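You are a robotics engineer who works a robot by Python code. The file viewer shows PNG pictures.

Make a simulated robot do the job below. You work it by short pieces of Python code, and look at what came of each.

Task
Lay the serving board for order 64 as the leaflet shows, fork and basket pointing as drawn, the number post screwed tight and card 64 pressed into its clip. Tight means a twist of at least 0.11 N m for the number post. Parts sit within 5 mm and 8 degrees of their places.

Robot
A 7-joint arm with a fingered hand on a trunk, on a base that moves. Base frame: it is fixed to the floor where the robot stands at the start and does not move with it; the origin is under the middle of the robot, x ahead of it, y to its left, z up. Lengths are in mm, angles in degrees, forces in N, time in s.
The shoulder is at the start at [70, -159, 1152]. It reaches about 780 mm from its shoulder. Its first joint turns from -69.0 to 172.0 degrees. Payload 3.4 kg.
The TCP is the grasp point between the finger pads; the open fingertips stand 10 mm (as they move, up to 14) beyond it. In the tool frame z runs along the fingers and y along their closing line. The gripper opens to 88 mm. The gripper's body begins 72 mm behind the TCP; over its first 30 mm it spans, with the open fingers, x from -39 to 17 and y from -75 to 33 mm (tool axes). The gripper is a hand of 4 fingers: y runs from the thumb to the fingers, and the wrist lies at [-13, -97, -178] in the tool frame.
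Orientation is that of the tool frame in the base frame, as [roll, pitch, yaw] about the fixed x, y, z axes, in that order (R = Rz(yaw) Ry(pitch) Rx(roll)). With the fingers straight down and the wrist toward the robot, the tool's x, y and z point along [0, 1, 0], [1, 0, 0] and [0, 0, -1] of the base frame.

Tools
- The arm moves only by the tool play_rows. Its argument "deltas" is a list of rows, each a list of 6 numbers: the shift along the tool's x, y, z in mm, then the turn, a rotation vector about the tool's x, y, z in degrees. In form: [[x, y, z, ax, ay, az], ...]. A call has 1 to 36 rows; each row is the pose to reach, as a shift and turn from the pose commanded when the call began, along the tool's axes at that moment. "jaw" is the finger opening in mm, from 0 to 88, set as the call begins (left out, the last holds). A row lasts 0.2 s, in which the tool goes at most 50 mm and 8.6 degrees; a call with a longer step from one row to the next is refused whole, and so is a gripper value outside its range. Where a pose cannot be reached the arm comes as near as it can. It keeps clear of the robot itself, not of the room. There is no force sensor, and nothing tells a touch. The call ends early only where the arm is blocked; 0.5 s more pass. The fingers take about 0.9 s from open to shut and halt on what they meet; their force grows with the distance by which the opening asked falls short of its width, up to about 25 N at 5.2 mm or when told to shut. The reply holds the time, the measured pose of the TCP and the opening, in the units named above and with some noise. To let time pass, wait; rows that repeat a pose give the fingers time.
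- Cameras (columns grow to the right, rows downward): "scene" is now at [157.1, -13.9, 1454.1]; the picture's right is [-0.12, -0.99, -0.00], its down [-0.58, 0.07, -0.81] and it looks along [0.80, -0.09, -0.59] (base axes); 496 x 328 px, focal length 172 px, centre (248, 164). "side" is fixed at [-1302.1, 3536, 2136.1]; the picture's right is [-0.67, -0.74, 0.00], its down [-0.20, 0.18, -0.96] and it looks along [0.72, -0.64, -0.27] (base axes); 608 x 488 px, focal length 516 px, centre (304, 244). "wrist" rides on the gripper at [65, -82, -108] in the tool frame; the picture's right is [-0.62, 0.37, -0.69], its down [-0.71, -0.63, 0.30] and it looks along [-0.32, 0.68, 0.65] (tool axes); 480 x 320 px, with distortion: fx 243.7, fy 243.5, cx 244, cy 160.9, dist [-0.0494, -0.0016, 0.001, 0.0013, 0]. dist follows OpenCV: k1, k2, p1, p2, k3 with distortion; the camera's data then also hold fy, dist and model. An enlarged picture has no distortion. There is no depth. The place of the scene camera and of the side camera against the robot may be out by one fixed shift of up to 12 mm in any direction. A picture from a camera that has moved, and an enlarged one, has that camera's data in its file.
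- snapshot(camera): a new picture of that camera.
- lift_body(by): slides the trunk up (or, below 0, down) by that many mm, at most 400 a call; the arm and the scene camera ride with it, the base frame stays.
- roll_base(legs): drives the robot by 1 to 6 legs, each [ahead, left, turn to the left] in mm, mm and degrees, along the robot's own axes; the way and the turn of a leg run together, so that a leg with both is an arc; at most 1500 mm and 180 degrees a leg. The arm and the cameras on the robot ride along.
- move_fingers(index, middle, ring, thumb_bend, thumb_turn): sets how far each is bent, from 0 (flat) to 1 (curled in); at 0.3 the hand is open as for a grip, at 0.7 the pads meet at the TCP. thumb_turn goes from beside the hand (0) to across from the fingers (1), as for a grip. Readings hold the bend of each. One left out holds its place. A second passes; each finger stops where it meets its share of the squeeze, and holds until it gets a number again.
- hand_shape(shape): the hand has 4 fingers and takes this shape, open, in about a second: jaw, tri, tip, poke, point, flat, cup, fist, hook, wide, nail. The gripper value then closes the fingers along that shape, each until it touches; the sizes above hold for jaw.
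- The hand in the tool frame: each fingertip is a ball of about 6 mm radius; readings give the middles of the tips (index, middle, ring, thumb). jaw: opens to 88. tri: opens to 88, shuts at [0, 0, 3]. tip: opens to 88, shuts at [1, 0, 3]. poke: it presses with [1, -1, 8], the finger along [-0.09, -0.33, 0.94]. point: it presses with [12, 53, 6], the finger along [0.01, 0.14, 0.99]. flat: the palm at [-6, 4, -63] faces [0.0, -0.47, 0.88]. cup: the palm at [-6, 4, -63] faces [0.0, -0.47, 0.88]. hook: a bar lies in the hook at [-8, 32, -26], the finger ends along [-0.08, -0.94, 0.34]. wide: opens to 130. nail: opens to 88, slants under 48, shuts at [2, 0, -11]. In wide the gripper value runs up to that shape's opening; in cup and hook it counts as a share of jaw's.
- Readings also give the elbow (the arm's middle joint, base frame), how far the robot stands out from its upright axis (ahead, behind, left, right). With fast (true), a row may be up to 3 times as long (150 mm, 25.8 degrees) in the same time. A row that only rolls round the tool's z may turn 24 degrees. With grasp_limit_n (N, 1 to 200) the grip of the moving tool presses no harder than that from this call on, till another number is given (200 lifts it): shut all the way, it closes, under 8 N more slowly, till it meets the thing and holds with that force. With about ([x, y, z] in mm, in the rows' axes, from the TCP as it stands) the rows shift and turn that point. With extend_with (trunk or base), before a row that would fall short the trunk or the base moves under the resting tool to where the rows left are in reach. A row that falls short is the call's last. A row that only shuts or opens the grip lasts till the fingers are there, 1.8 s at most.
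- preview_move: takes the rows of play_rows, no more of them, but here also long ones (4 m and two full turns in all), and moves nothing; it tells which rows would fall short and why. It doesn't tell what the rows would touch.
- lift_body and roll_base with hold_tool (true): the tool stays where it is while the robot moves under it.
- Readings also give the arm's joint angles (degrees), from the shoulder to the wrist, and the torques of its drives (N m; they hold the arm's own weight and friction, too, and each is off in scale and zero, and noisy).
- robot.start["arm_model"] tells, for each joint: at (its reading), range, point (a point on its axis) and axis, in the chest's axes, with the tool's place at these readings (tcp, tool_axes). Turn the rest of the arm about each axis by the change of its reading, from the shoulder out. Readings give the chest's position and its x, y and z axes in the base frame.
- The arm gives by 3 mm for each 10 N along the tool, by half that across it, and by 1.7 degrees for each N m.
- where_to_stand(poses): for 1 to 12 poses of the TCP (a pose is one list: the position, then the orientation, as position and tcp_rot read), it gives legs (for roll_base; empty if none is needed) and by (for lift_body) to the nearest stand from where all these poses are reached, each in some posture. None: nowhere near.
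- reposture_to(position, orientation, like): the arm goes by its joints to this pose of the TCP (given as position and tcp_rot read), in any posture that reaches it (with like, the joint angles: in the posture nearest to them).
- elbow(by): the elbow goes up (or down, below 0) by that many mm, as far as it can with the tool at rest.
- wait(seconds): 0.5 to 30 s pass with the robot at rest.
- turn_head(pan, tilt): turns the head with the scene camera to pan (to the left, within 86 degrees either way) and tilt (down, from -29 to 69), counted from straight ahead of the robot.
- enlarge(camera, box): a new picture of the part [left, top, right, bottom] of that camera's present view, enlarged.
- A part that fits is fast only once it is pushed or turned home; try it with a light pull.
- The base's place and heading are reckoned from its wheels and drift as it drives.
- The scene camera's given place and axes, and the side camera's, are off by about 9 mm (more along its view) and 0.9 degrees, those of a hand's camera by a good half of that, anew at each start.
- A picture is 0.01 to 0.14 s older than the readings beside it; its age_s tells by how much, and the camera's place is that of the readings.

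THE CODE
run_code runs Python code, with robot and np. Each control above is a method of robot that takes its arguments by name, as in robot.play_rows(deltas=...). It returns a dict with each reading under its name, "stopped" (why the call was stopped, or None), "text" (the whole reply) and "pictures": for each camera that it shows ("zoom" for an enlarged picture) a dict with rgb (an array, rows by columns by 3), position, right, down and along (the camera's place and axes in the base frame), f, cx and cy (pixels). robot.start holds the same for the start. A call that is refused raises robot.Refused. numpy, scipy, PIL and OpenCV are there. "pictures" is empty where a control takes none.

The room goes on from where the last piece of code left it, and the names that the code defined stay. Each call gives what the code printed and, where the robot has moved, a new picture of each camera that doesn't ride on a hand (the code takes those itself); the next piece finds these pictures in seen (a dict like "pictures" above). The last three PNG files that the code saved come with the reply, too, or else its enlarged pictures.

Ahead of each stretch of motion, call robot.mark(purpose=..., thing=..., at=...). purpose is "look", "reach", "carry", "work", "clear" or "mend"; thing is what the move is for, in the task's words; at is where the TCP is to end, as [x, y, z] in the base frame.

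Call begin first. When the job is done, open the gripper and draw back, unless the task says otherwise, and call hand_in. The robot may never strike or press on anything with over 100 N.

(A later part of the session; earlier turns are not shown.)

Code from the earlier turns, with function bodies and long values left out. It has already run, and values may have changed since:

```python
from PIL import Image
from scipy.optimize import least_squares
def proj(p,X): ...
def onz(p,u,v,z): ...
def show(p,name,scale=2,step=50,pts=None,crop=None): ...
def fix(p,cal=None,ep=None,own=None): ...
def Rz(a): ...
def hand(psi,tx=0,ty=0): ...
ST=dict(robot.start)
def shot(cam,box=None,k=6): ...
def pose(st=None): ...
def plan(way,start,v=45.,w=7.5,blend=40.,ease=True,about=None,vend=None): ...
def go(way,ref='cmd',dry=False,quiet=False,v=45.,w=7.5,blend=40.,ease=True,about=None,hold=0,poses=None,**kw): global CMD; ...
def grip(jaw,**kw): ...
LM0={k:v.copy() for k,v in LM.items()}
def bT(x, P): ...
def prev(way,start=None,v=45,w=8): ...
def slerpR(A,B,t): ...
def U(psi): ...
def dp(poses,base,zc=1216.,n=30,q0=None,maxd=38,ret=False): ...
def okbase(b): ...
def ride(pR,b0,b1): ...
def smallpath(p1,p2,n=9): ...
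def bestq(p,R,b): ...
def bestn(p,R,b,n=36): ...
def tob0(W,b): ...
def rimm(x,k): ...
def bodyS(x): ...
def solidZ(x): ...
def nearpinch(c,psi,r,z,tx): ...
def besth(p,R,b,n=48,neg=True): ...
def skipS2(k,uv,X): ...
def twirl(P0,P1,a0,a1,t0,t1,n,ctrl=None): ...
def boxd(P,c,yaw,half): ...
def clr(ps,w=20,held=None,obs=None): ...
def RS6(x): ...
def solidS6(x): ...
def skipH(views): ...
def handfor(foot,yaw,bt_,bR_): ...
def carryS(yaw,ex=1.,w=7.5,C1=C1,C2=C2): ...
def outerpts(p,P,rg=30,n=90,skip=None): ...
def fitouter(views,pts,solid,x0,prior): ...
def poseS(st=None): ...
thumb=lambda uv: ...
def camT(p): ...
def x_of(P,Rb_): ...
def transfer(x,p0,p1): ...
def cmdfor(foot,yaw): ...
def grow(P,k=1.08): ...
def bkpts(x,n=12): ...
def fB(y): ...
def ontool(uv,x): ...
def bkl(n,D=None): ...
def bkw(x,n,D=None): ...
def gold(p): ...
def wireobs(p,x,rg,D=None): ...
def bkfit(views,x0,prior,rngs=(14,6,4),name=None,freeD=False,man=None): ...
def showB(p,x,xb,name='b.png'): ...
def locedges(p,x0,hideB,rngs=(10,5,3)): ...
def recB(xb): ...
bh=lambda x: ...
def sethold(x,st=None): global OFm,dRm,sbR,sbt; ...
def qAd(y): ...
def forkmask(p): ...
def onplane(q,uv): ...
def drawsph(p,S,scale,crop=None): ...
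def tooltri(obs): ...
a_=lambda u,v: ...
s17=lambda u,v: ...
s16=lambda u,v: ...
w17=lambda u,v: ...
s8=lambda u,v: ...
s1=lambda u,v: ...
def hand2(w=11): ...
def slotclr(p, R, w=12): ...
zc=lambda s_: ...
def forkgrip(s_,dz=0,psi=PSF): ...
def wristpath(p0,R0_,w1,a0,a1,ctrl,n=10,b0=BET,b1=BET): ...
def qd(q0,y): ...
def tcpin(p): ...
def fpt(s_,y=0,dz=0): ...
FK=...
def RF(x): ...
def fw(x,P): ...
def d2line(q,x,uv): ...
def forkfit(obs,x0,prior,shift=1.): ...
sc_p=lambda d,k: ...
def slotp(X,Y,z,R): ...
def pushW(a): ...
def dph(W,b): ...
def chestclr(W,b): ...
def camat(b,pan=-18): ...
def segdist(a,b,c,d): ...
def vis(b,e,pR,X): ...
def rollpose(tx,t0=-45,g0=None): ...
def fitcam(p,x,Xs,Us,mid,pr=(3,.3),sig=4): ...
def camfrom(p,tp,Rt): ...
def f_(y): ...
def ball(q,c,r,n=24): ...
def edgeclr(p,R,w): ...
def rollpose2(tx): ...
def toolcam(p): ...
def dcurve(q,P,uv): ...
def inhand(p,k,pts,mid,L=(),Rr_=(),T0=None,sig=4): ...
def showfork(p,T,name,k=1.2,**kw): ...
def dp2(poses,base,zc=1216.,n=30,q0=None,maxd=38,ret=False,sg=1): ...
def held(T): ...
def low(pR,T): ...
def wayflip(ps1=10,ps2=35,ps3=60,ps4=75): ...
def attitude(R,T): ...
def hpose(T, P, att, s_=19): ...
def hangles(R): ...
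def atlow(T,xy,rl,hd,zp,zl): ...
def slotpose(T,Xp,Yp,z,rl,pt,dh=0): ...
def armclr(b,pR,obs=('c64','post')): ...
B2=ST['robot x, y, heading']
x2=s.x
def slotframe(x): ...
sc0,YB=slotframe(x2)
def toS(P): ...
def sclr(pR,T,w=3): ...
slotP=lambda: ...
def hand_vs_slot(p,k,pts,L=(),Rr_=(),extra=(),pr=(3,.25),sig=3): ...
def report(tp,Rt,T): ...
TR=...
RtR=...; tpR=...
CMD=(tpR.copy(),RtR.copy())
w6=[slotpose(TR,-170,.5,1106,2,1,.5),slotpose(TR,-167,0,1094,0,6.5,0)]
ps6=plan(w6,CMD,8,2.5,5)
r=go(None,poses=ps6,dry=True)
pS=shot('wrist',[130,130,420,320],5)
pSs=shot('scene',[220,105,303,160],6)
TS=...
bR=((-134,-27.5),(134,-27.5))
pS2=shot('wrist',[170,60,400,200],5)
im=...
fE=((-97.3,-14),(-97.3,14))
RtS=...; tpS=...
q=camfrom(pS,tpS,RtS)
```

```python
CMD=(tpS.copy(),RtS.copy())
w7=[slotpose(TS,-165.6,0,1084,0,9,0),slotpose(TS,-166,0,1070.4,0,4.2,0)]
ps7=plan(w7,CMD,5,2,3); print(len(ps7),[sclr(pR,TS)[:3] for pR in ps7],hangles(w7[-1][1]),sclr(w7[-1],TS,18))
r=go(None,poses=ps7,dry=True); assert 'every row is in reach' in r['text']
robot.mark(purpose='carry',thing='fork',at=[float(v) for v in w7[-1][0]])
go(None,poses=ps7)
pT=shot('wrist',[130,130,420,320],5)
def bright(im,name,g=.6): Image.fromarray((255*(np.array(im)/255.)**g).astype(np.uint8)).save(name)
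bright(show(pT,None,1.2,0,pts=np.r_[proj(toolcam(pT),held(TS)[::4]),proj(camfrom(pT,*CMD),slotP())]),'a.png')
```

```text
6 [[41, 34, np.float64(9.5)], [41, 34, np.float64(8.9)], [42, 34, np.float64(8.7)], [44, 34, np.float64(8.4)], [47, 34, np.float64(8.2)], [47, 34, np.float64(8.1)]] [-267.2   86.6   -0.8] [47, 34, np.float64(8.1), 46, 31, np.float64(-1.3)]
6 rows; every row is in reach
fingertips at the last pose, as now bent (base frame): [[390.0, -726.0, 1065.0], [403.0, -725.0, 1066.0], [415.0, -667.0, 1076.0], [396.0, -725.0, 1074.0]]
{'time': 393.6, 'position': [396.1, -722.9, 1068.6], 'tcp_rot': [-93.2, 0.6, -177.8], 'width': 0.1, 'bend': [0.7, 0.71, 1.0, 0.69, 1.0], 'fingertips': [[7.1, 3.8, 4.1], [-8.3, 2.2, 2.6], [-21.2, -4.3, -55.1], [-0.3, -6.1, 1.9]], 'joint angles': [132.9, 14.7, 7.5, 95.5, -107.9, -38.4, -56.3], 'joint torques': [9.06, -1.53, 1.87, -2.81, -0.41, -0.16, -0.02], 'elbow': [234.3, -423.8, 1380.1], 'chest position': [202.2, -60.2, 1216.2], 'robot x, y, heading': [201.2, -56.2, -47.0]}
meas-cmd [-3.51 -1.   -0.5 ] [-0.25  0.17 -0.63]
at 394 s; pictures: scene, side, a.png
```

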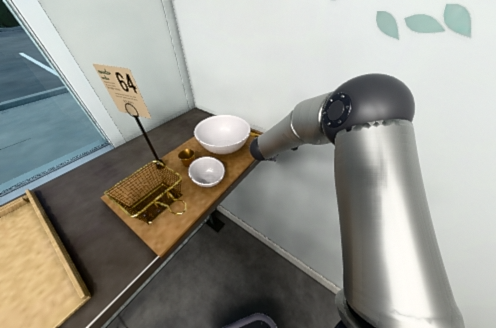

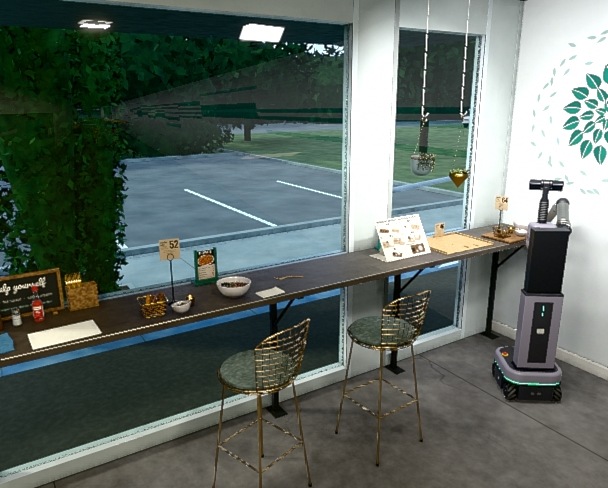

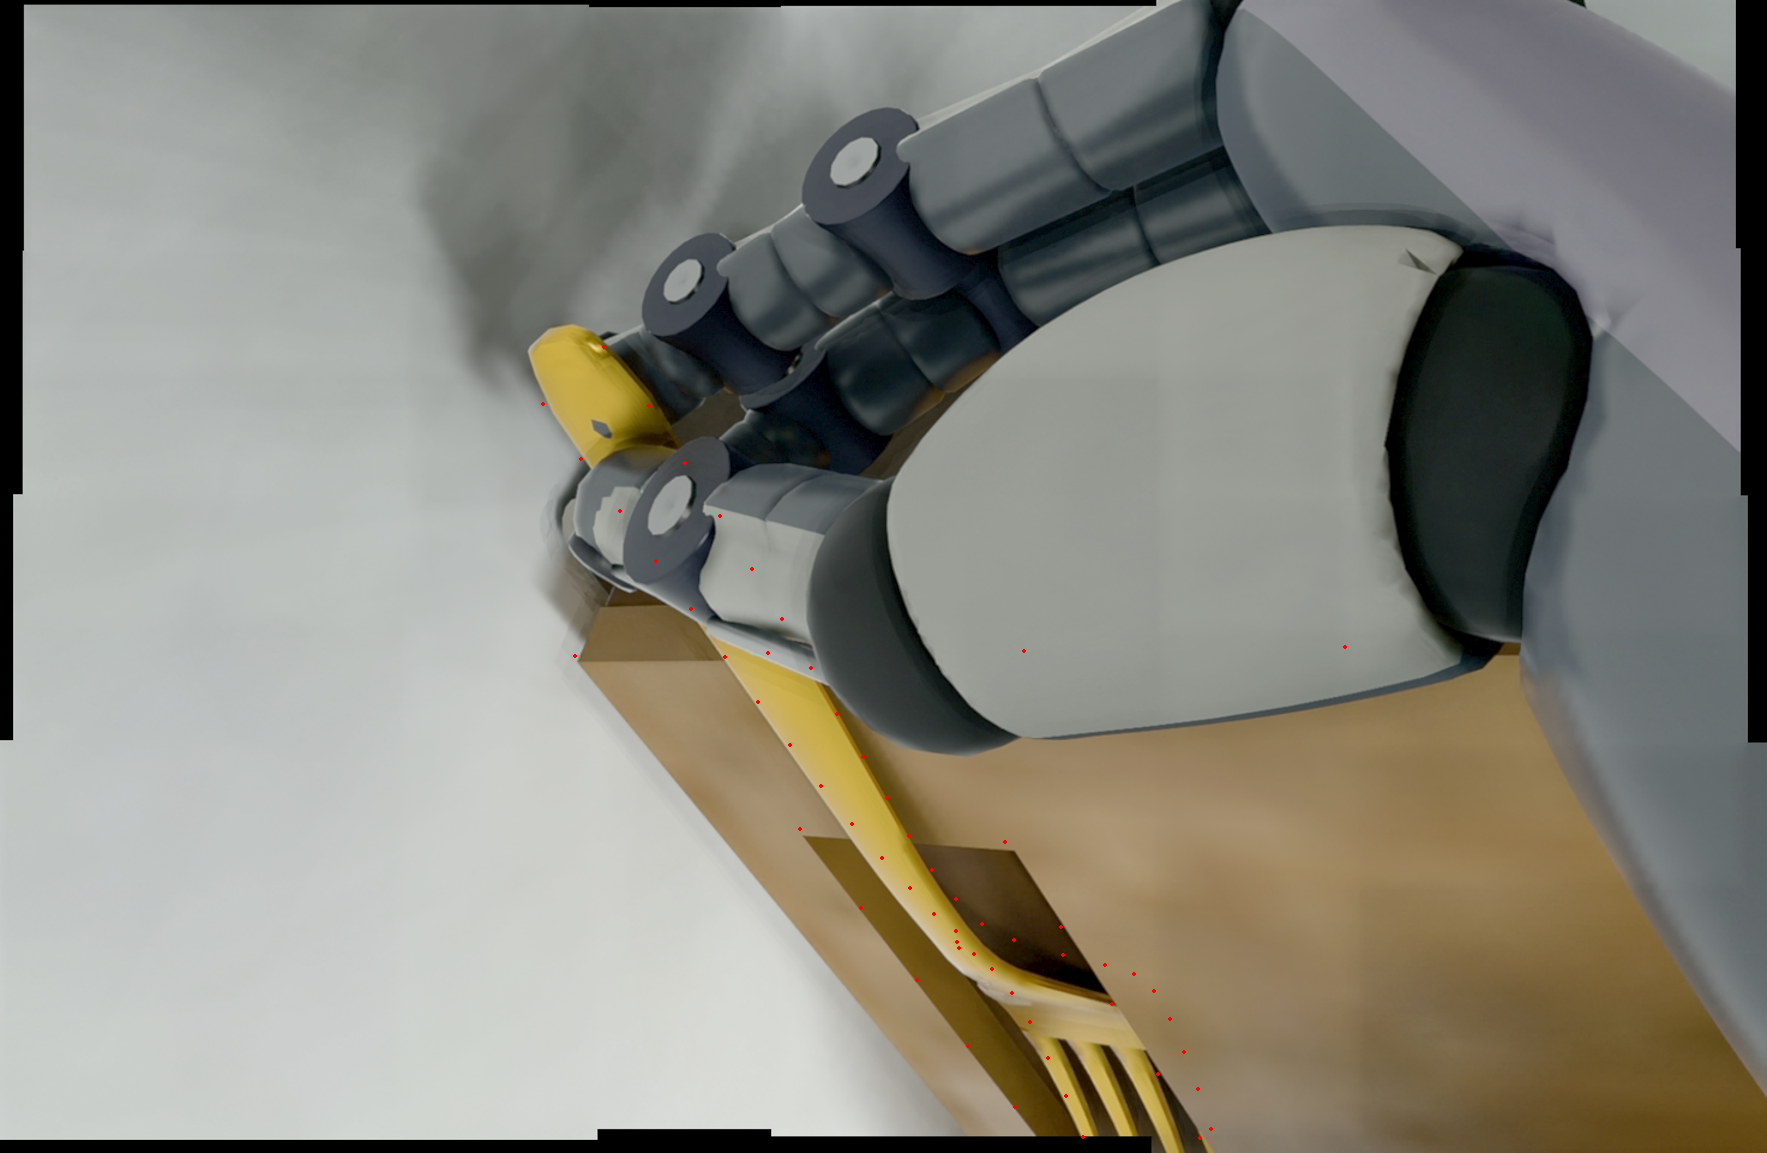

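```python
TT_=inhand(pT,1.2,{'end':(548,333),'g1':(1137,1049),'g2':(1096,1044),'g3':(1058,1039)},[(580,370),(630,425),(775,672),(835,770),(905,872),(965,950)],T0=TS)
bF=((-134.3,-27.5),(-133.9,100))
tpT,RtT=hand_vs_slot(pT,1.2,{'sFR':(803,836),'sFL':(1015,851),'bFR':(578,661)},[(1210,1152)],[(1036,1135)],[((970,1135),*bR),((1510,656),*bF)],pr=(3,.3))
print(tpT,pose()[0],CMD[0]); report(tpT,RtT,TT_)
print(hangles(RtT),toS(tpT))
for a in(YB,-30,-64):
    print(a,[(hangles(R),toS(p)[0].round(),slotclr(toS(p)[0],Rz(-YB)@R,2),round(besth(p,R,B2)[0])) for p,R in pushW(a)])
```

```text
d [-1.15 -0.13 -0.79  3.05 -1.64  2.55] sd [0.78 0.67 0.99 3.03 0.4  0.66] res [ 0.9 -0.7  1.2 -0.4  0.3 -0.1 -0.9  0.2 -0.1  2.3  0.1 -0.1  0.4  0.2 -0.  -0.6 -0.  -0.2  0.2 -0.1  0.1]
s=0,19,92,148,190 in tool [[  19.63   -0.5    -1.65]
 [   0.91   -1.6     1.73]
 [ -71.09   -7.42   14.57]
 [-125.75    2.68   25.88]
 [-167.45   -7.67   32.56]] 
face normal [-0.04 -0.99 -0.1 ]
cam [ 2.86  0.07  0.29 -0.01  0.08  0.18] sd [1.11 1.18 0.98 0.22 0.22 0.23] [ 0.2  0.1 -0.6 -0.1  0.1  0.3 -0.5 -0.3  0.1  0.   1.   0.   0.1 -0.   0.3  0.6]
[ 399.28 -722.11 1068.52] [ 396.1 -722.9 1068.6] [ 399.61 -721.9  1069.1 ]
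slot frame s=0,19,49,148,190
 [[-184.37    0.38 1068.93]
 [-165.34    0.74 1070.02]
 [-135.29    1.36 1072.66]
 [ -36.42    2.62 1065.54]
 [   5.79    3.8  1075.88]] 
roll,pitch,rel heading -2.8 1.2 0.9
[-267.6   86.8   -0.5] [[-164.81    2.71 1068.52]]
-9.116534769534663 [(array([ -9.1,  -0. , -10. ]), array([-215.,   -0., 1076.]), (np.float64(111.7), np.float64(14.8)), 61), (array([ -9.1,  -0. , -10. ]), array([-160.,    0., 1080.]), (np.float64(66.1), np.float64(15.7)), 61), (array([ -9.1,  -0. , -10. ]), array([-104.,    0., 1080.]), (np.float64(27.3), np.float64(16.6)), 49)]
-30 [(array([-30.,  -0., -10.]), array([-215.,   -0., 1076.]), (np.float64(113.2), np.float64(11.1)), 59), (array([-30.,  -0., -10.]), array([-160.,    0., 1080.]), (np.float64(69.5), np.float64(12.0)), 62), (array([-30.,  -0., -10.]), array([-104.,    0., 1080.]), (np.float64(33.6), np.float64(13.0)), 59)]
-64 [(array([-64.,   0.,   0.]), array([-215.,   -0., 1076.]), (np.float64(108.0), np.float64(-1.2)), 53), (array([-64.,   0.,   0.]), array([-160.,    0., 1080.]), (np.float64(63.3), np.float64(-0.2)), 57), (array([-64.,   0.,   0.]), array([-104.,    0., 1080.]), (np.float64(35.9), np.float64(0.7)), 60)]
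at 394 s; pictures: none, as the robot has not moved
```

```python
CMD=(tpT.copy(),RtT.copy())
FW=held(TT_)@RtT.T+tpT   # the fork as it lies
WP=56; AB=np.array([0,WP/2+6,3.])
def tipP(Xp,Yp,z,R): return np.r_[(sc0+Xp*U(YB)+Yp*U(YB+90))[:2],z],R
RP=hand(YB-14,-10,-3)
def hclr(pR,w=WP):
    S=hand2(w); P=S[:,:3]@pR[1].T+pR[0]; return sclr(pR,TS,w)[:3]+[round((np.linalg.norm(P[:,None]-FW[None],axis=2).min(1)-S[:,3]).min()-1.3,1)]
a0=toS(CMD[0]+CMD[1]@AB)[0]; print(a0)
w8=[tipP(a0[0]-14,a0[1]+26,a0[2]+2,slerpR(CMD[1],RP,.04)),tipP(-215,32,1052,slerpR(CMD[1],RP,.35)),tipP(-222,16,1066,slerpR(CMD[1],RP,.75)),tipP(-206,0,1070.5,RP)]
ps8=plan(w8,CMD,16,7.5,12,about=AB); print(len(ps8))
for pR in ps8: print(toS(pR[0]+pR[1]@AB)[0].round(),hangles(pR[1]),hclr(pR))
endP=[(p-R@AB,R) for p,R in[tipP(-145,0,1072,RP),tipP(-134,0,1077.6,RP),tipP(-96,0,1077.6,RP)]]
print([hclr(pR)[:3] for pR in endP])
out=dp(ps8+endP,B2,ret=True,n=36,q0=ST['joint angles']); print(dp(ps8+endP,B2,n=36))
for (q,e),pR in list(zip(out,ps8+endP))[::3]: print(q.round(),toS(e)[0].round(),vis(B2,e,pR,sc0-120*U(YB)))
go(None,poses=ps8,dry=True); prev(ps8[::3]+[ps8[-1]]+endP)
```

```text
[-164.28    1.69 1034.41]
21
[-168.    8. 1035.] [-268.4   86.3   -1.4] [49, 38, np.float64(10.9), np.float64(25.8)]
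[-175.   21. 1036.] [89.7 84.9 -3.5] [56, 49, np.float64(16.5), np.float64(28.1)]
[-182.   28. 1038.] [86.4 82.5 -6.9] [62, 53, np.float64(20.8), np.float64(29.8)]
[-188.   29. 1041.] [ 81.6  78.7 -11.4] [69, 50, np.float64(24.3), np.float64(27.6)]
[-194.   30. 1043.] [ 76.3  74.5 -15.6] [78, 47, np.float64(29.8), np.float64(26.0)]
[-201.   30. 1046.] [ 70.5  69.8 -19.3] [84, 45, np.float64(37.3), np.float64(25.9)]
[-207.   31. 1049.] [ 64.3  64.5 -22.6] [88, 44, np.float64(46.0), np.float64(27.5)]
[-213.   31. 1051.] [ 57.7  58.8 -25.3] [92, 43, np.float64(54.2), np.float64(30.0)]
[-216.   30. 1053.] [ 50.6  52.7 -27.4] [95, 41, np.float64(57.3), np.float64(30.5)]
[-217.   28. 1055.] [ 43.2  46.2 -28.8] [98, 39, np.float64(57.7), np.float64(29.6)]
[-218.   26. 1057.] [ 35.6  39.5 -29.4] [103, 37, np.float64(58.8), np.float64(28.4)]
[-219.   24. 1059.] [ 28.   32.7 -29.2] [109, 37, np.float64(60.6), np.float64(27.1)]
[-219.   22. 1061.] [ 20.5  26.1 -28.2] [116, 37, np.float64(63.0), np.float64(26.2)]
[-220.   20. 1063.] [ 13.3  19.8 -26.6] [121, 38, np.float64(66.0), np.float64(26.2)]
[-221.   17. 1065.] [  6.4  13.8 -24.2] [127, 39, np.float64(69.4), np.float64(26.9)]
[-221.   15. 1066.] [ -0.1   8.3 -21.2] [132, 38, np.float64(71.0), np.float64(26.6)]
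[-217.   11. 1067.] [ -6.1   3.3 -17.7] [134, 34, np.float64(70.0), np.float64(24.7)]
[-214.    8. 1068.] [-11.6  -1.2 -13.7] [135, 29, np.float64(68.3), np.float64(23.3)]
[-211.    5. 1069.] [-16.8  -5.2  -9.4] [136, 24, np.float64(65.7), np.float64(20.7)]
[-207.    1. 1070.] [-21.5  -8.8  -4.7] [137, 17, np.float64(62.8), np.float64(17.2)]
[-206.   -0. 1070.] [-23.1 -10.   -3. ] [137, 15, np.float64(61.9), np.float64(16.0)]
[[88, 16, np.float64(2.4)], [78, 16, np.float64(0.2)], [51, 17, np.float64(0.2)]]
(42, 24)
[ 123.   38.   35.   95. -121.  -61.  -70.] [-444.  209. 1322.] -17
[ 123.   47.   43.  100. -118.  -65.  -64.] [-482.  198. 1312.] -30
[ 119.   58.   56.  100. -112.  -69.  -60.] [-525.  189. 1283.] 5
[ 120.   64.   59.   97. -102.  -65.  -52.] [-551.  190. 1276.] 54
[118.  69.  63.  93. -93. -61. -45.] [-571.  192. 1263.] 99
[114.  74.  68.  91. -85. -56. -36.] [-591.  195. 1248.] 137
[105.  77.  76.  88. -78. -48. -26.] [-602.  197. 1233.] 161
[ 98.  67.  81.  80. -78. -43. -17.] [-554.  185. 1231.] 121
21 rows; every row is in reach
fingertips at the last pose, as now bent (base frame): [[331.0, -701.0, 1064.0], [322.0, -715.0, 1066.0], [304.0, -717.0, 1122.0], [319.0, -704.0, 1064.0]]
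20 every row is in reach
fingertips at the last pose, as now bent (base frame): [[439.0, -719.0, 1071.0], [431.0, -732.0, 1074.0], [413.0, -734.0, 1129.0], [427.0, -721.0, 1072.0]]
at 394 s; pictures: scene, side
```

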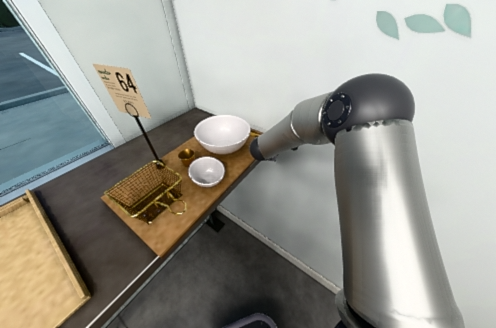

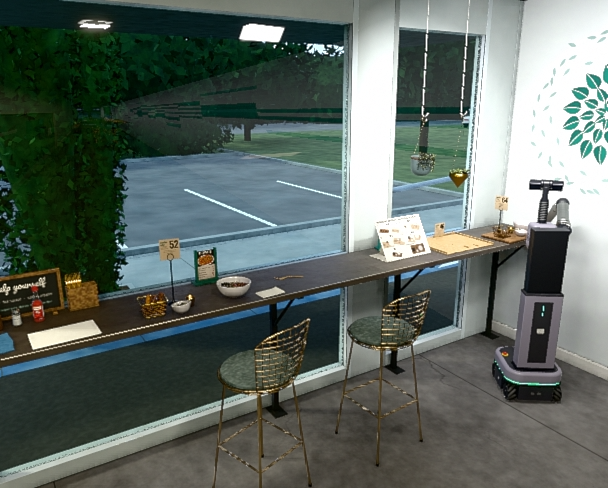

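```python
robot.mark(purpose='clear',thing='fork',at=[float(v) for v in CMD[0]])
grip(WP)
pU=shot('wrist',[130,130,420,320],5)
bright(show(pU,None,1.2,0,pts=proj(camfrom(pU,*CMD),np.r_[FW[::4],slotP()])),'a.png')
```

```text
{'time': 395.1, 'position': [396.1, -722.7, 1068.7], 'tcp_rot': [-93.1, 0.6, -177.7], 'width': 56.3, 'bend': [0.44, 0.45, 0.95, 0.45, 0.99], 'fingertips': [[8.1, 33.9, 3.7], [-6.4, 33.6, 4.9], [-21.1, -5.6, -47.1], [0.1, -34.4, 3.2]], 'joint angles': [133.0, 14.7, 7.5, 95.5, -108.0, -38.4, -56.2], 'joint torques': [9.15, -2.19, 2.0, -2.94, -0.31, -0.2, -0.07], 'elbow': [234.3, -423.8, 1380.1], 'chest position': [202.2, -60.1, 1216.2], 'robot x, y, heading': [201.2, -56.2, -47.0]}
meas-cmd [-3.18 -0.59  0.18] [-0.09 -0.09 -0.09]
at 395 s; pictures: scene, side, a.png
```

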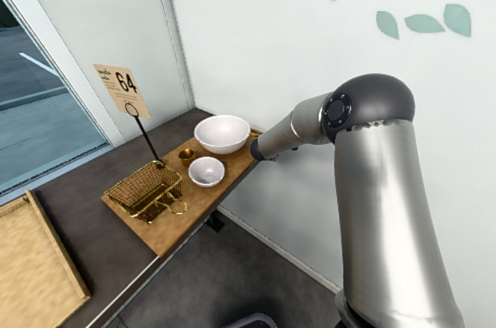

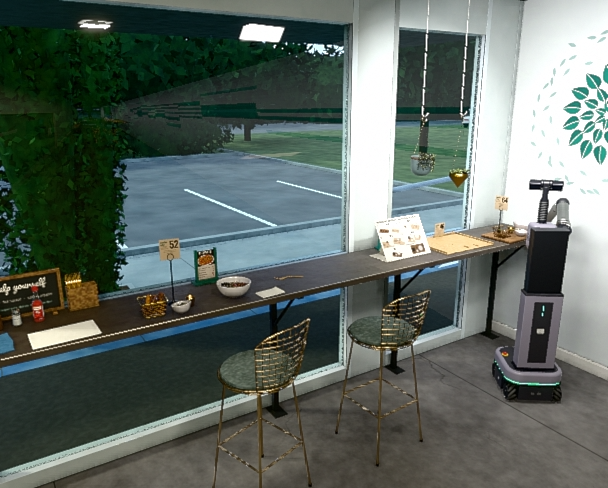

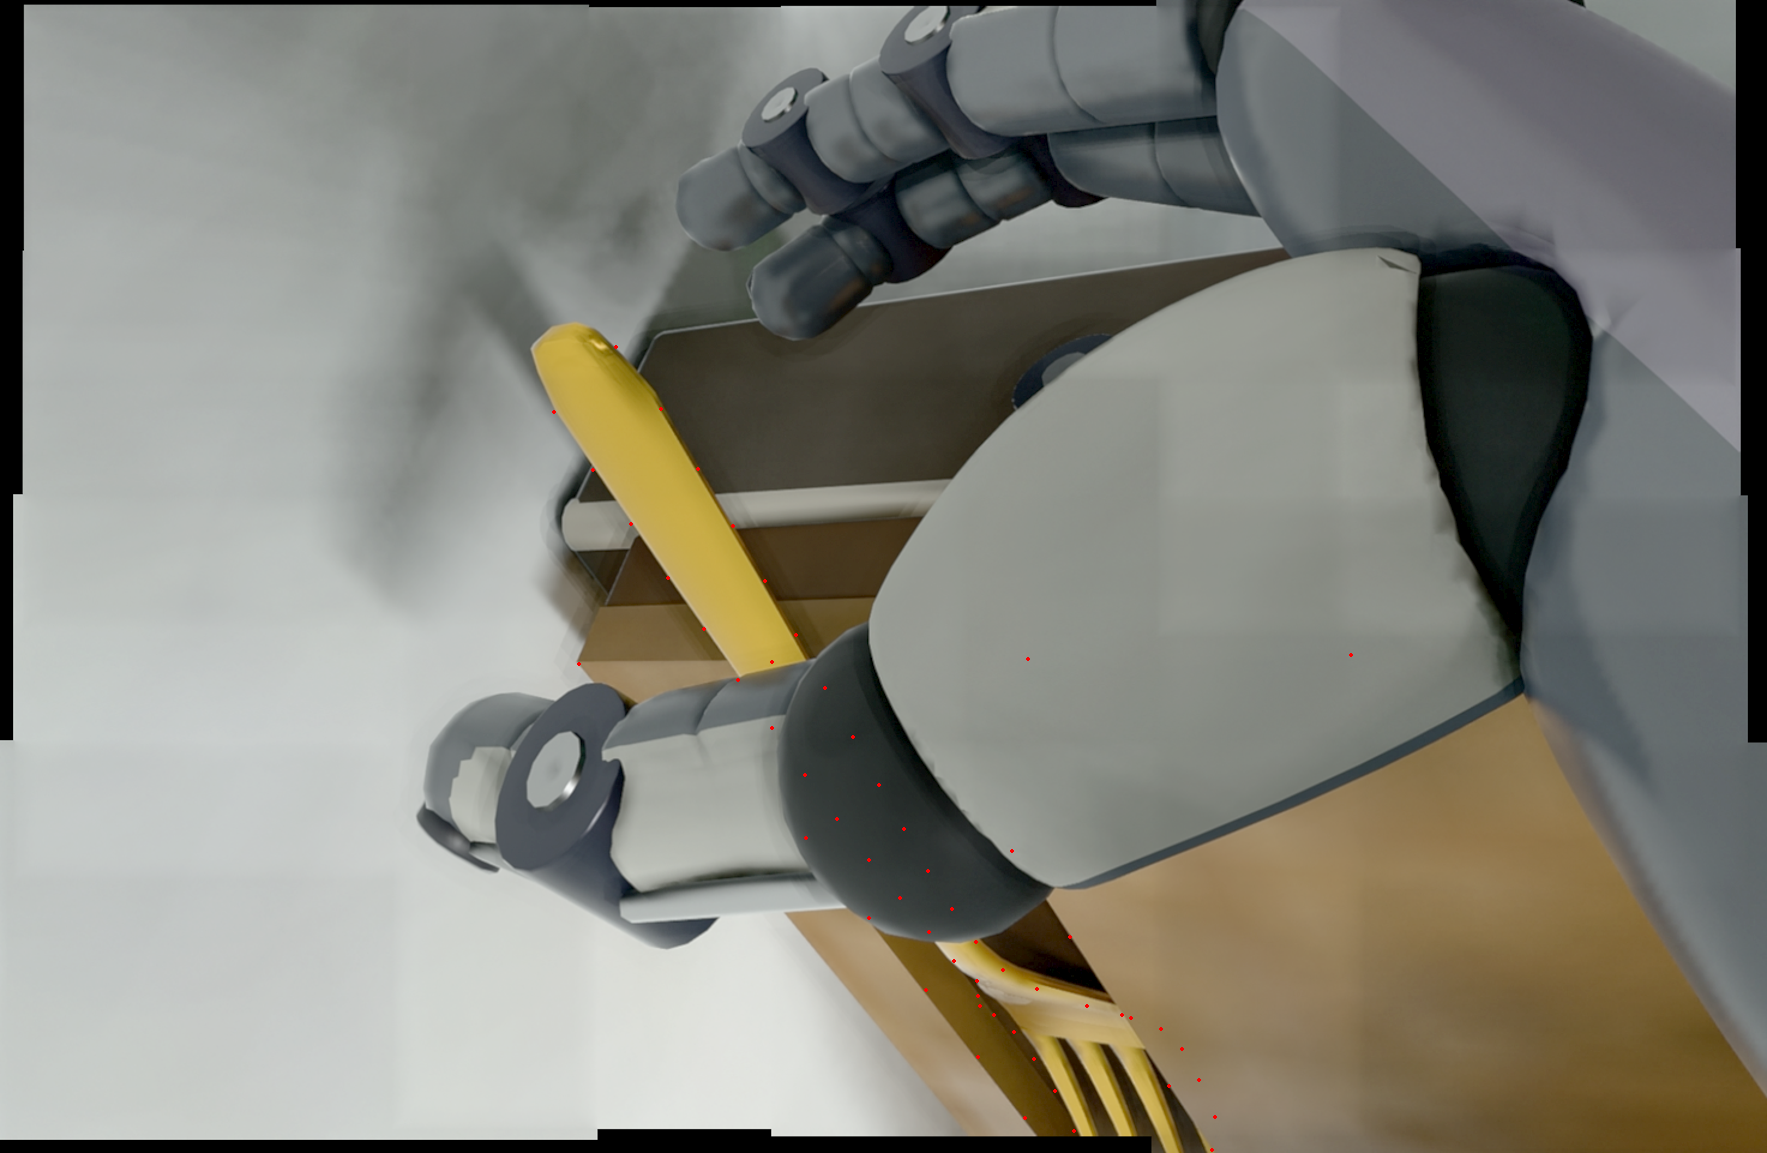

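```python
AB=np.array([.5,33.8,4.2]); a0=toS(CMD[0]+CMD[1]@AB)[0]
w8=[tipP(a0[0]-14,a0[1]+26,a0[2]+2,slerpR(CMD[1],RP,.04)),tipP(-215,32,1052,slerpR(CMD[1],RP,.35)),tipP(-222,16,1066,slerpR(CMD[1],RP,.75)),tipP(-204,1,1071,RP)]
ps8=plan(w8,CMD,16,7.5,12,about=AB); print(np.array([hclr(pR) for pR in ps8]).min(0))
robot.mark(purpose='reach',thing='fork',at=[float(v) for v in ps8[-1][0]])
go(None,poses=ps8)
pV=shot('wrist',[100,20,380,240],5)
bright(show(pV,None,1.2,100,pts=proj(fix(pV),np.r_[FW[::4],slotP()])),'a.png')
pVs=shot('scene',[235,105,335,185],6); show(pVs,'b.png',2.5,100,pts=proj(fix(pVs),np.r_[FW[::4],slotP()]))
```

```text
[49.  15.  10.9 14.6]
{'time': 399.8, 'position': [326.0, -706.7, 1068.9], 'tcp_rot': [169.9, 2.7, 66.8], 'width': 56.8, 'bend': [0.44, 0.45, 0.95, 0.45, 0.99], 'fingertips': [[8.1, 33.9, 3.7], [-6.4, 33.6, 4.9], [-21.1, -5.6, -47.1], [0.1, -34.4, 3.2]], 'joint angles': [147.0, 65.7, 16.8, 89.2, -45.6, -28.6, -34.4], 'joint torques': [6.08, -10.01, 6.19, -1.75, 0.26, 0.29, -0.06], 'elbow': [10.0, -453.4, 1302.6], 'chest position': [200.8, -59.3, 1216.0], 'robot x, y, heading': [201.2, -56.2, -47.0]}
meas-cmd [-2.79 -1.92 -0.4 ] [ 0.24 -0.21 -0.08]
at 400 s; pictures: scene, side, a.png, b.png
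```

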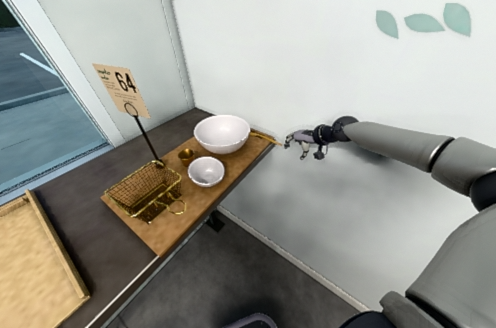

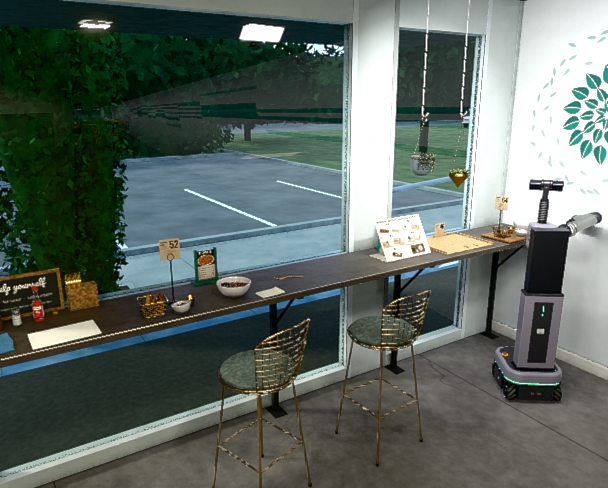

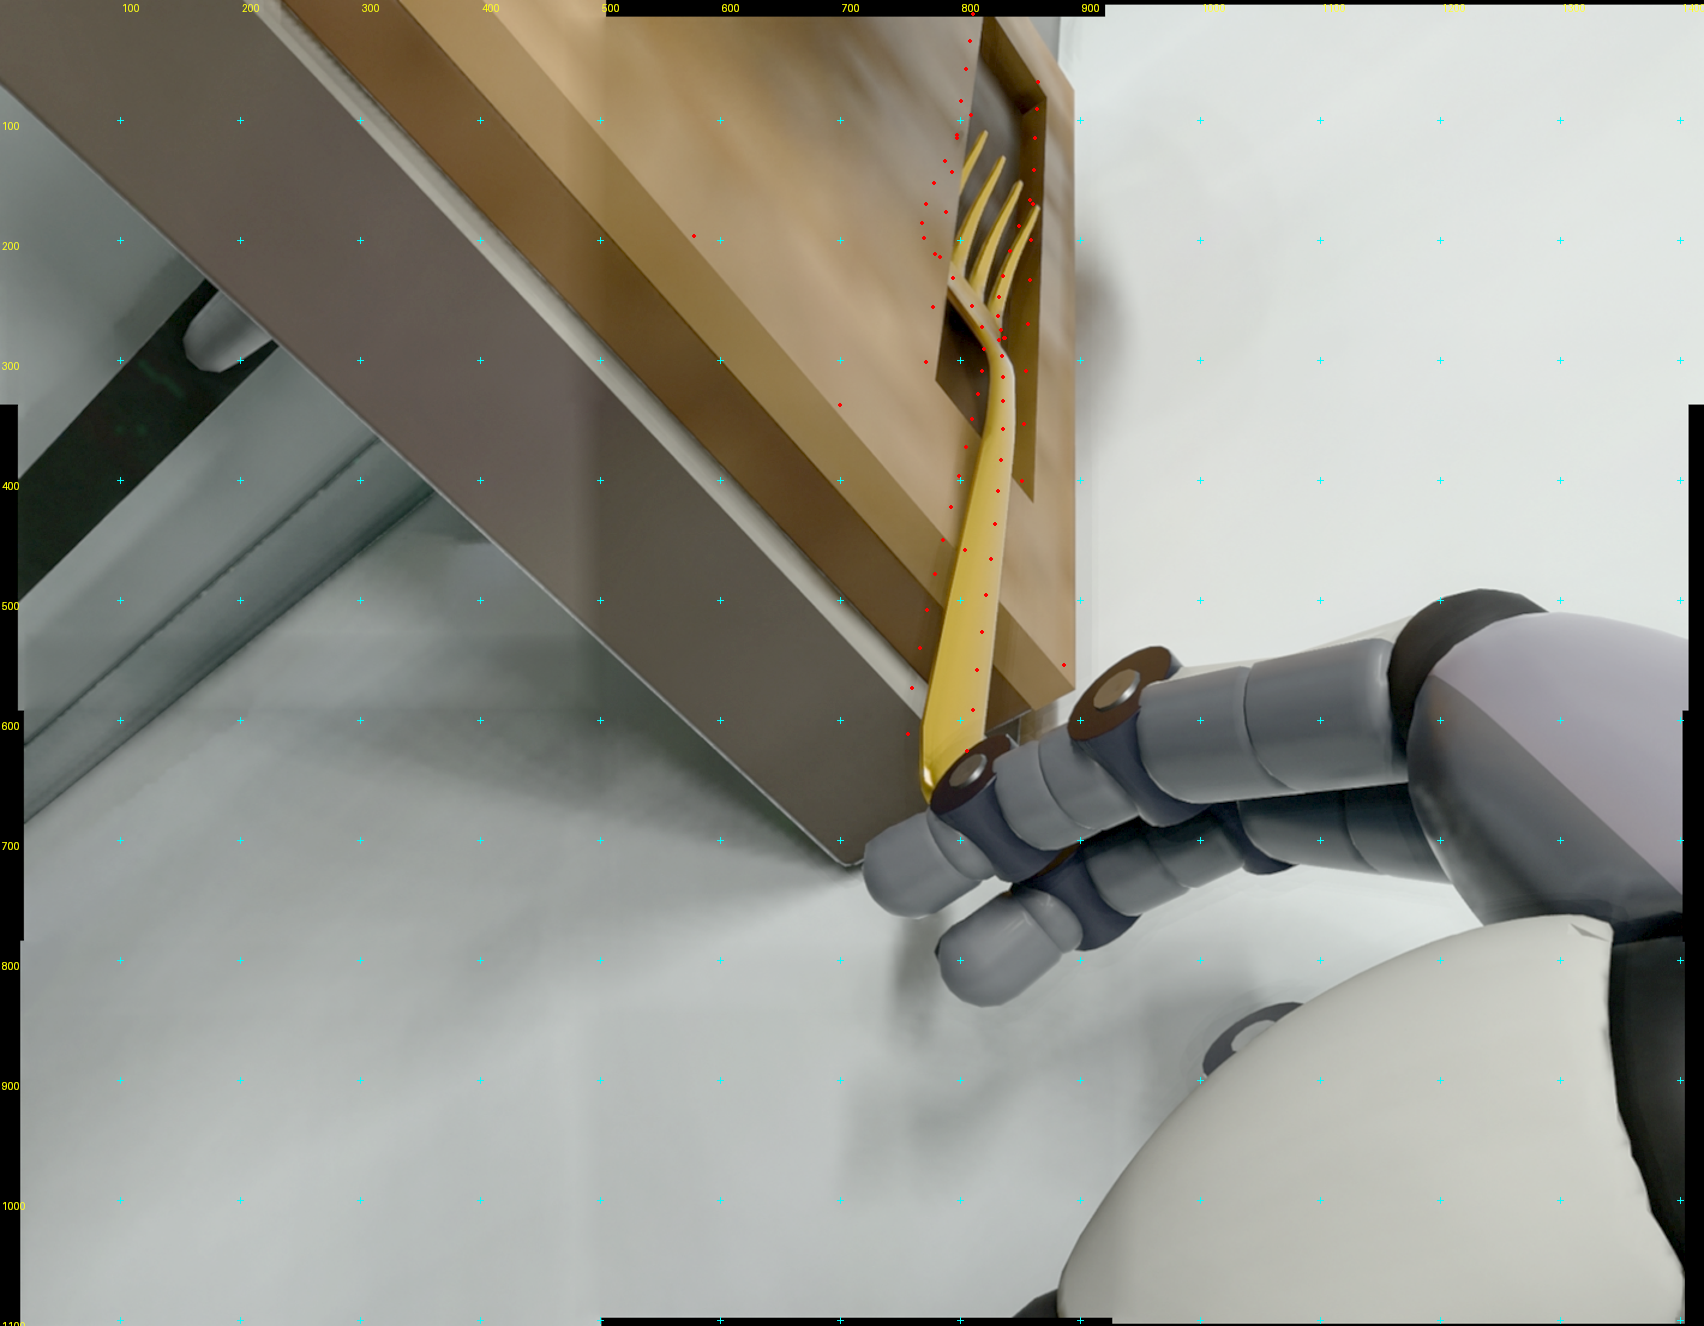

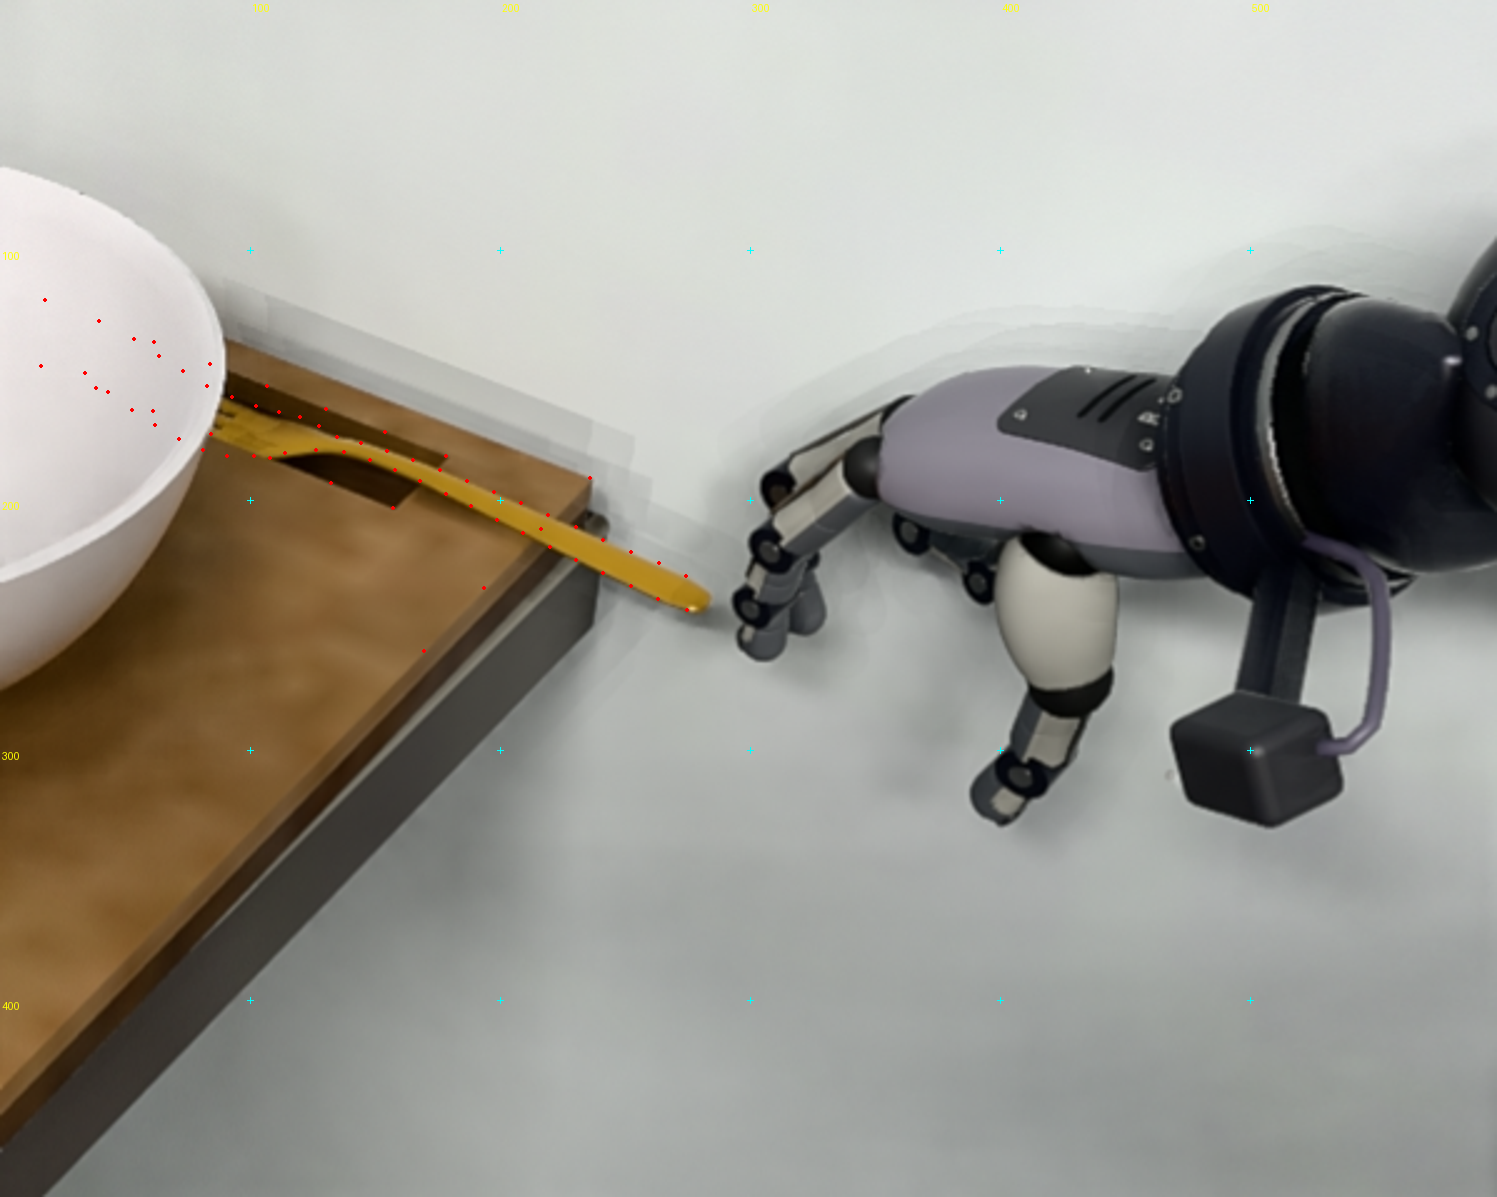

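```python
tpV,RtV=hand_vs_slot(pV,1.2,{'sFL':(936,381),'sFR':(1033,502),'sBR':(1046,96),'bFR':(1076,688)},[(981,25)],[],[((955,549),*bF),((1074,120),*bR),((1074,92),(134,-27),(134,60))],pr=(4,.3),sig=2)
print(tpV,pose()[0],CMD[0])
tipsT=np.array(ST['fingertips']); tipsV=tipsT@RtV.T+tpV; print('tips',toS(tipsV),'AB',toS(tpV+RtV@AB))
qV=camfrom(pV,tpV,RtV); qs=fix(pVs)
obS={'sFL':(394,507),'sFR':(445,459),'bFR':(591,484)}; d_=np.mean([bT(x2,LM0[n])[0]-onz(qs,u/2.5,v/2.5,1070.75) for n,(u,v) in obS.items()],0); print('scene shift',d_); qs['position']=qs['position']+d_
def forkworld(views,x0):
    def f_(y):
        r=[]
        for q,k,pts,mid,sg in views:
            if pts: r+=list(((proj(q,fw(y,np.array([FK[n] for n in pts])))-np.array(list(pts.values()))/k)/sg).ravel())
            r+=[d2line(q,y,np.array(uv)/k)/sg for uv in mid]
        return np.r_[r,(y-x0)/[30,10,3,5,3,5]]
    s=least_squares(f_,x0,loss='soft_l1'); y=s.x; print('sd',np.sqrt(np.diag(np.linalg.inv(s.jac.T@s.jac))),s.fun.round(1)); print('s=0,49,95,148,190\n',toS(fw(y,np.array([fpt(s_) for s_ in(0,49,95,148,190)]))),'\nroll,pitch,rel heading',y[3:]-[0,0,YB]); return y
xV=forkworld([(qV,1.2,{'t1':(985,132),'t2':(1003,158),'t3':(1020,183),'t4':(1038,207)},[(955,720),(972,600),(988,500),(1000,420)],2),(qs,2.5,{'end':(708,602)},[(660,583),(560,537),(460,490),(380,456)],.8)],np.r_[(sc0-184*U(YB))[:2],1067,0,1.8,YB])
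bright(show(pV,None,4,0,crop=(700,600,950,870),pts=np.vstack([ball(qV,tipsV[i],6) for i in(0,1)])),'a.png',.9)
show(pVs,'b.png',10,0,crop=(260,190,350,280),pts=np.vstack([ball(qs,tipsV[i],6) for i in(0,1)]))
```

```text
cam [ 3.66  1.41 -0.53  0.04 -0.02  0.14] sd [1.18 1.49 1.11 0.26 0.13 0.16] [-0.1  0.2  0.1  0.3 -0.2 -0.1 -0.2 -0.3  0.4  0.2 -0.4  0.2  0.9  0.4 -0.1  0.1 -0.1  0.5]
[ 329.02 -703.96 1068.13] [ 326.  -706.7 1068.9] [ 328.79 -704.78 1069.3 ]
tips [[-202.06    9.26 1070.06]
 [-205.64   -4.83 1069.5 ]
 [-254.99   -5.6  1114.45]
 [-269.46   17.21 1058.95]] AB [[-203.9     1.87 1069.9 ]]
scene shift [ 0.48 -1.22 -0.  ]
sd [0.98 3.78 3.17 1.89 0.87 1.  ] [-0.4 -0.3 -0.2 -0.3  0.3  0.1  0.1  0.4  0.6  0.9  1.3  0.9 -0.5  1.4 -0.7 -0.9 -0.9 -1.7 -0.   0.3  0.8 -0.1  0.1  0. ]
s=0,49,95,148,190
 [[-184.46    2.85 1071.13]
 [-135.32    2.97 1074.05]
 [ -89.2     3.07 1076.32]
 [ -36.58    3.07 1065.28]
 [   5.82    3.24 1074.93]] 
roll,pitch,rel heading [-0.49  2.17  0.09]
at 400 s; pictures: a.png, b.png
```

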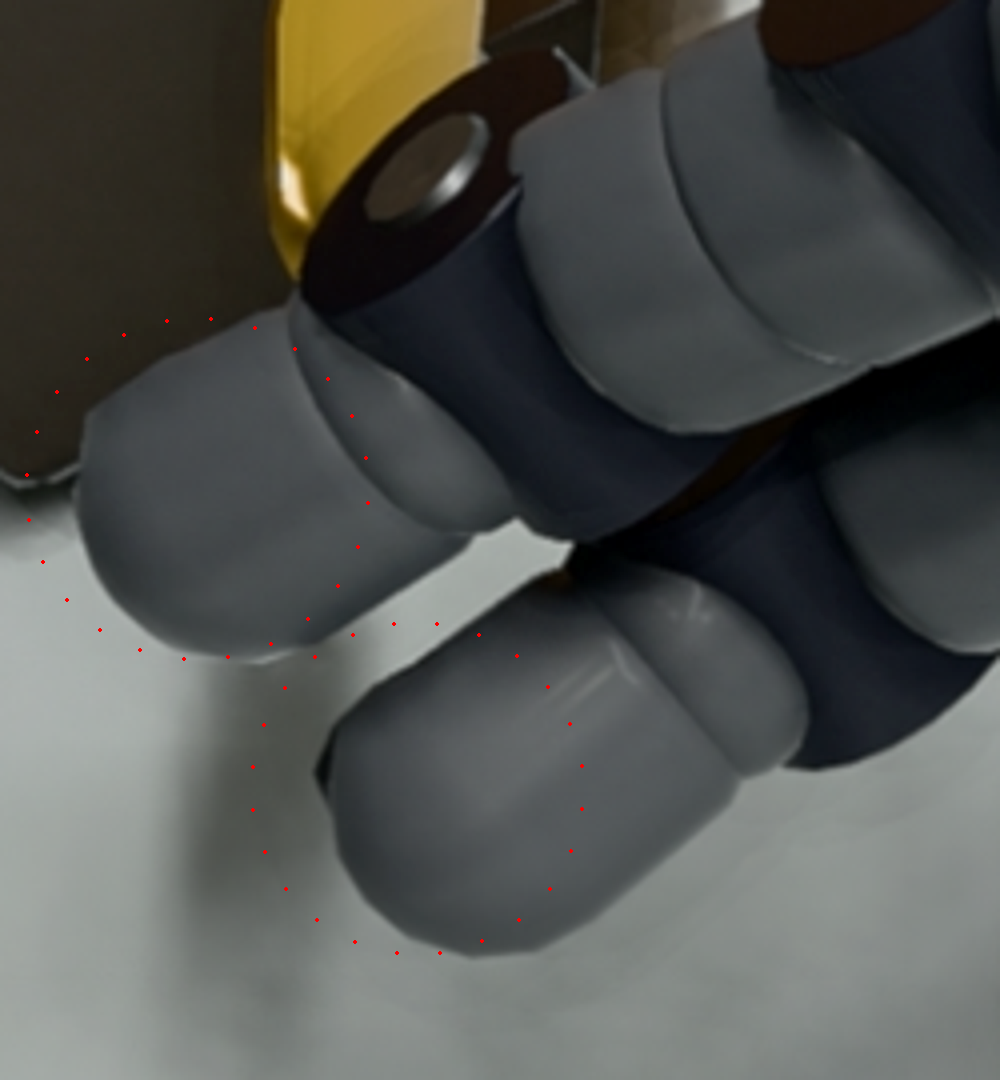

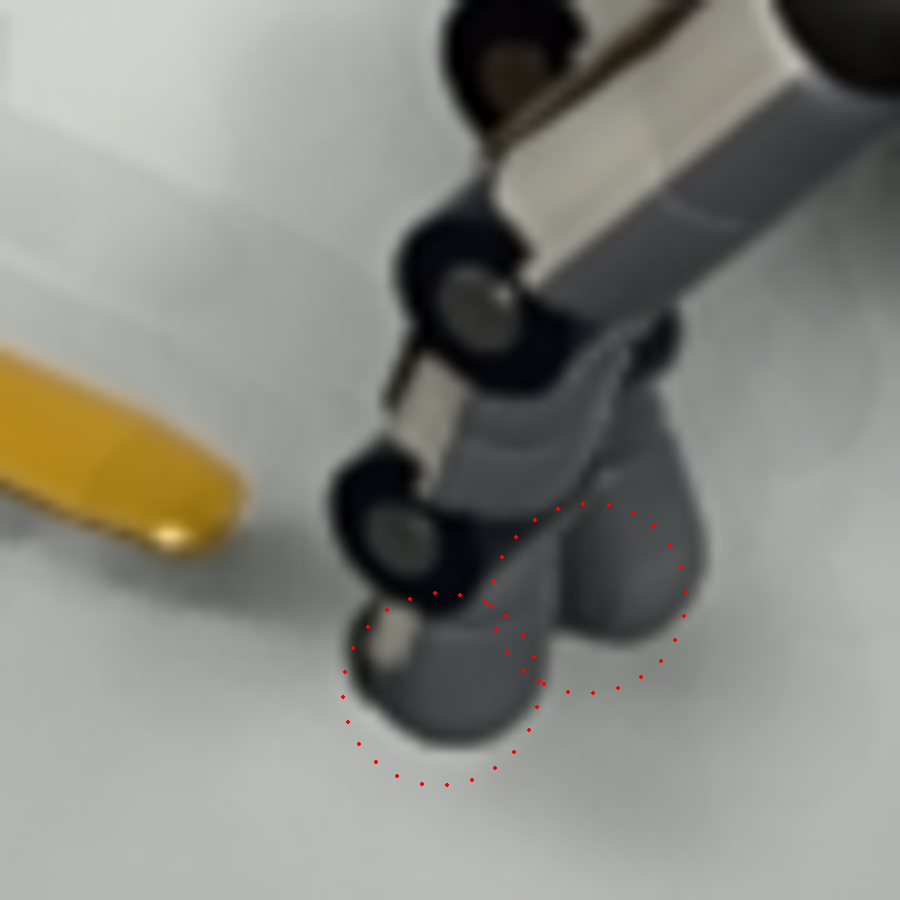

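```python
CMD=(tpV.copy(),RtV.copy())
w9=[tipP(-195,3,1067,RP),tipP(-153,3,1068.5,RP),tipP(-145,3,1074.3,RP),tipP(-139,3,1076.4,RP),tipP(-126,3,1076.4,RP)]
ps9=plan(w9,CMD,6,5,2,about=AB); print(len(ps9),[(toS(p+R@AB)[0].round(1)[[0,2]],hclr((p,R))[2]) for p,R in ps9[7:]])
r=go(None,poses=ps9,dry=True); assert 'every row is in reach' in r['text']
robot.mark(purpose='work',thing='fork',at=[float(v) for v in ps9[-1][0]])
go(None,poses=ps9)
pW=shot('wrist',[170,10,330,200],6)
bright(show(pW,None,1.2,100,pts=proj(camfrom(pW,*CMD),slotP())),'a.png',.7)
pWs=shot('scene',[240,115,322,169],6); show(pWs,'b.png',3,50)
```

```text
15 [(array([-160.9, 1068.2]), np.float64(17.6)), (array([-155. , 1068.4]), np.float64(11.9)), (array([-149.9, 1070.7]), np.float64(7.4)), (array([-145.1, 1074. ]), np.float64(3.5)), (array([-139.7, 1076.1]), np.float64(0.8)), (array([-133.9, 1076.4]), np.float64(0.2)), (array([-128. , 1076.4]), np.float64(0.2)), (array([-126. , 1076.4]), np.float64(0.2))]
15 rows; every row is in reach
fingertips at the last pose, as now bent (base frame): [[438.0, -723.0, 1077.0], [432.0, -736.0, 1078.0], [383.0, -728.0, 1122.0], [372.0, -704.0, 1066.0]]
{'time': 403.2, 'position': [403.1, -717.4, 1074.2], 'tcp_rot': [169.7, 3.3, 66.8], 'width': 56.6, 'bend': [0.44, 0.45, 0.95, 0.45, 0.99], 'fingertips': [[8.1, 33.9, 3.7], [-6.4, 34.0, 3.4], [-21.1, -5.6, -47.1], [0.1, -34.4, 3.2]], 'joint angles': [132.0, 52.1, 27.3, 79.7, -38.0, -25.3, -32.6], 'joint torques': [7.96, -7.59, 5.72, -2.38, 0.24, 0.45, -0.03], 'elbow': [83.1, -473.8, 1321.0], 'chest position': [201.3, -59.3, 1216.0], 'robot x, y, heading': [201.2, -56.2, -47.0]}
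meas-cmd [-3.03 -2.24 -0.49] [-0.39 -0.16 -0.07]
at 403 s; pictures: scene, side, a.png, b.png
```

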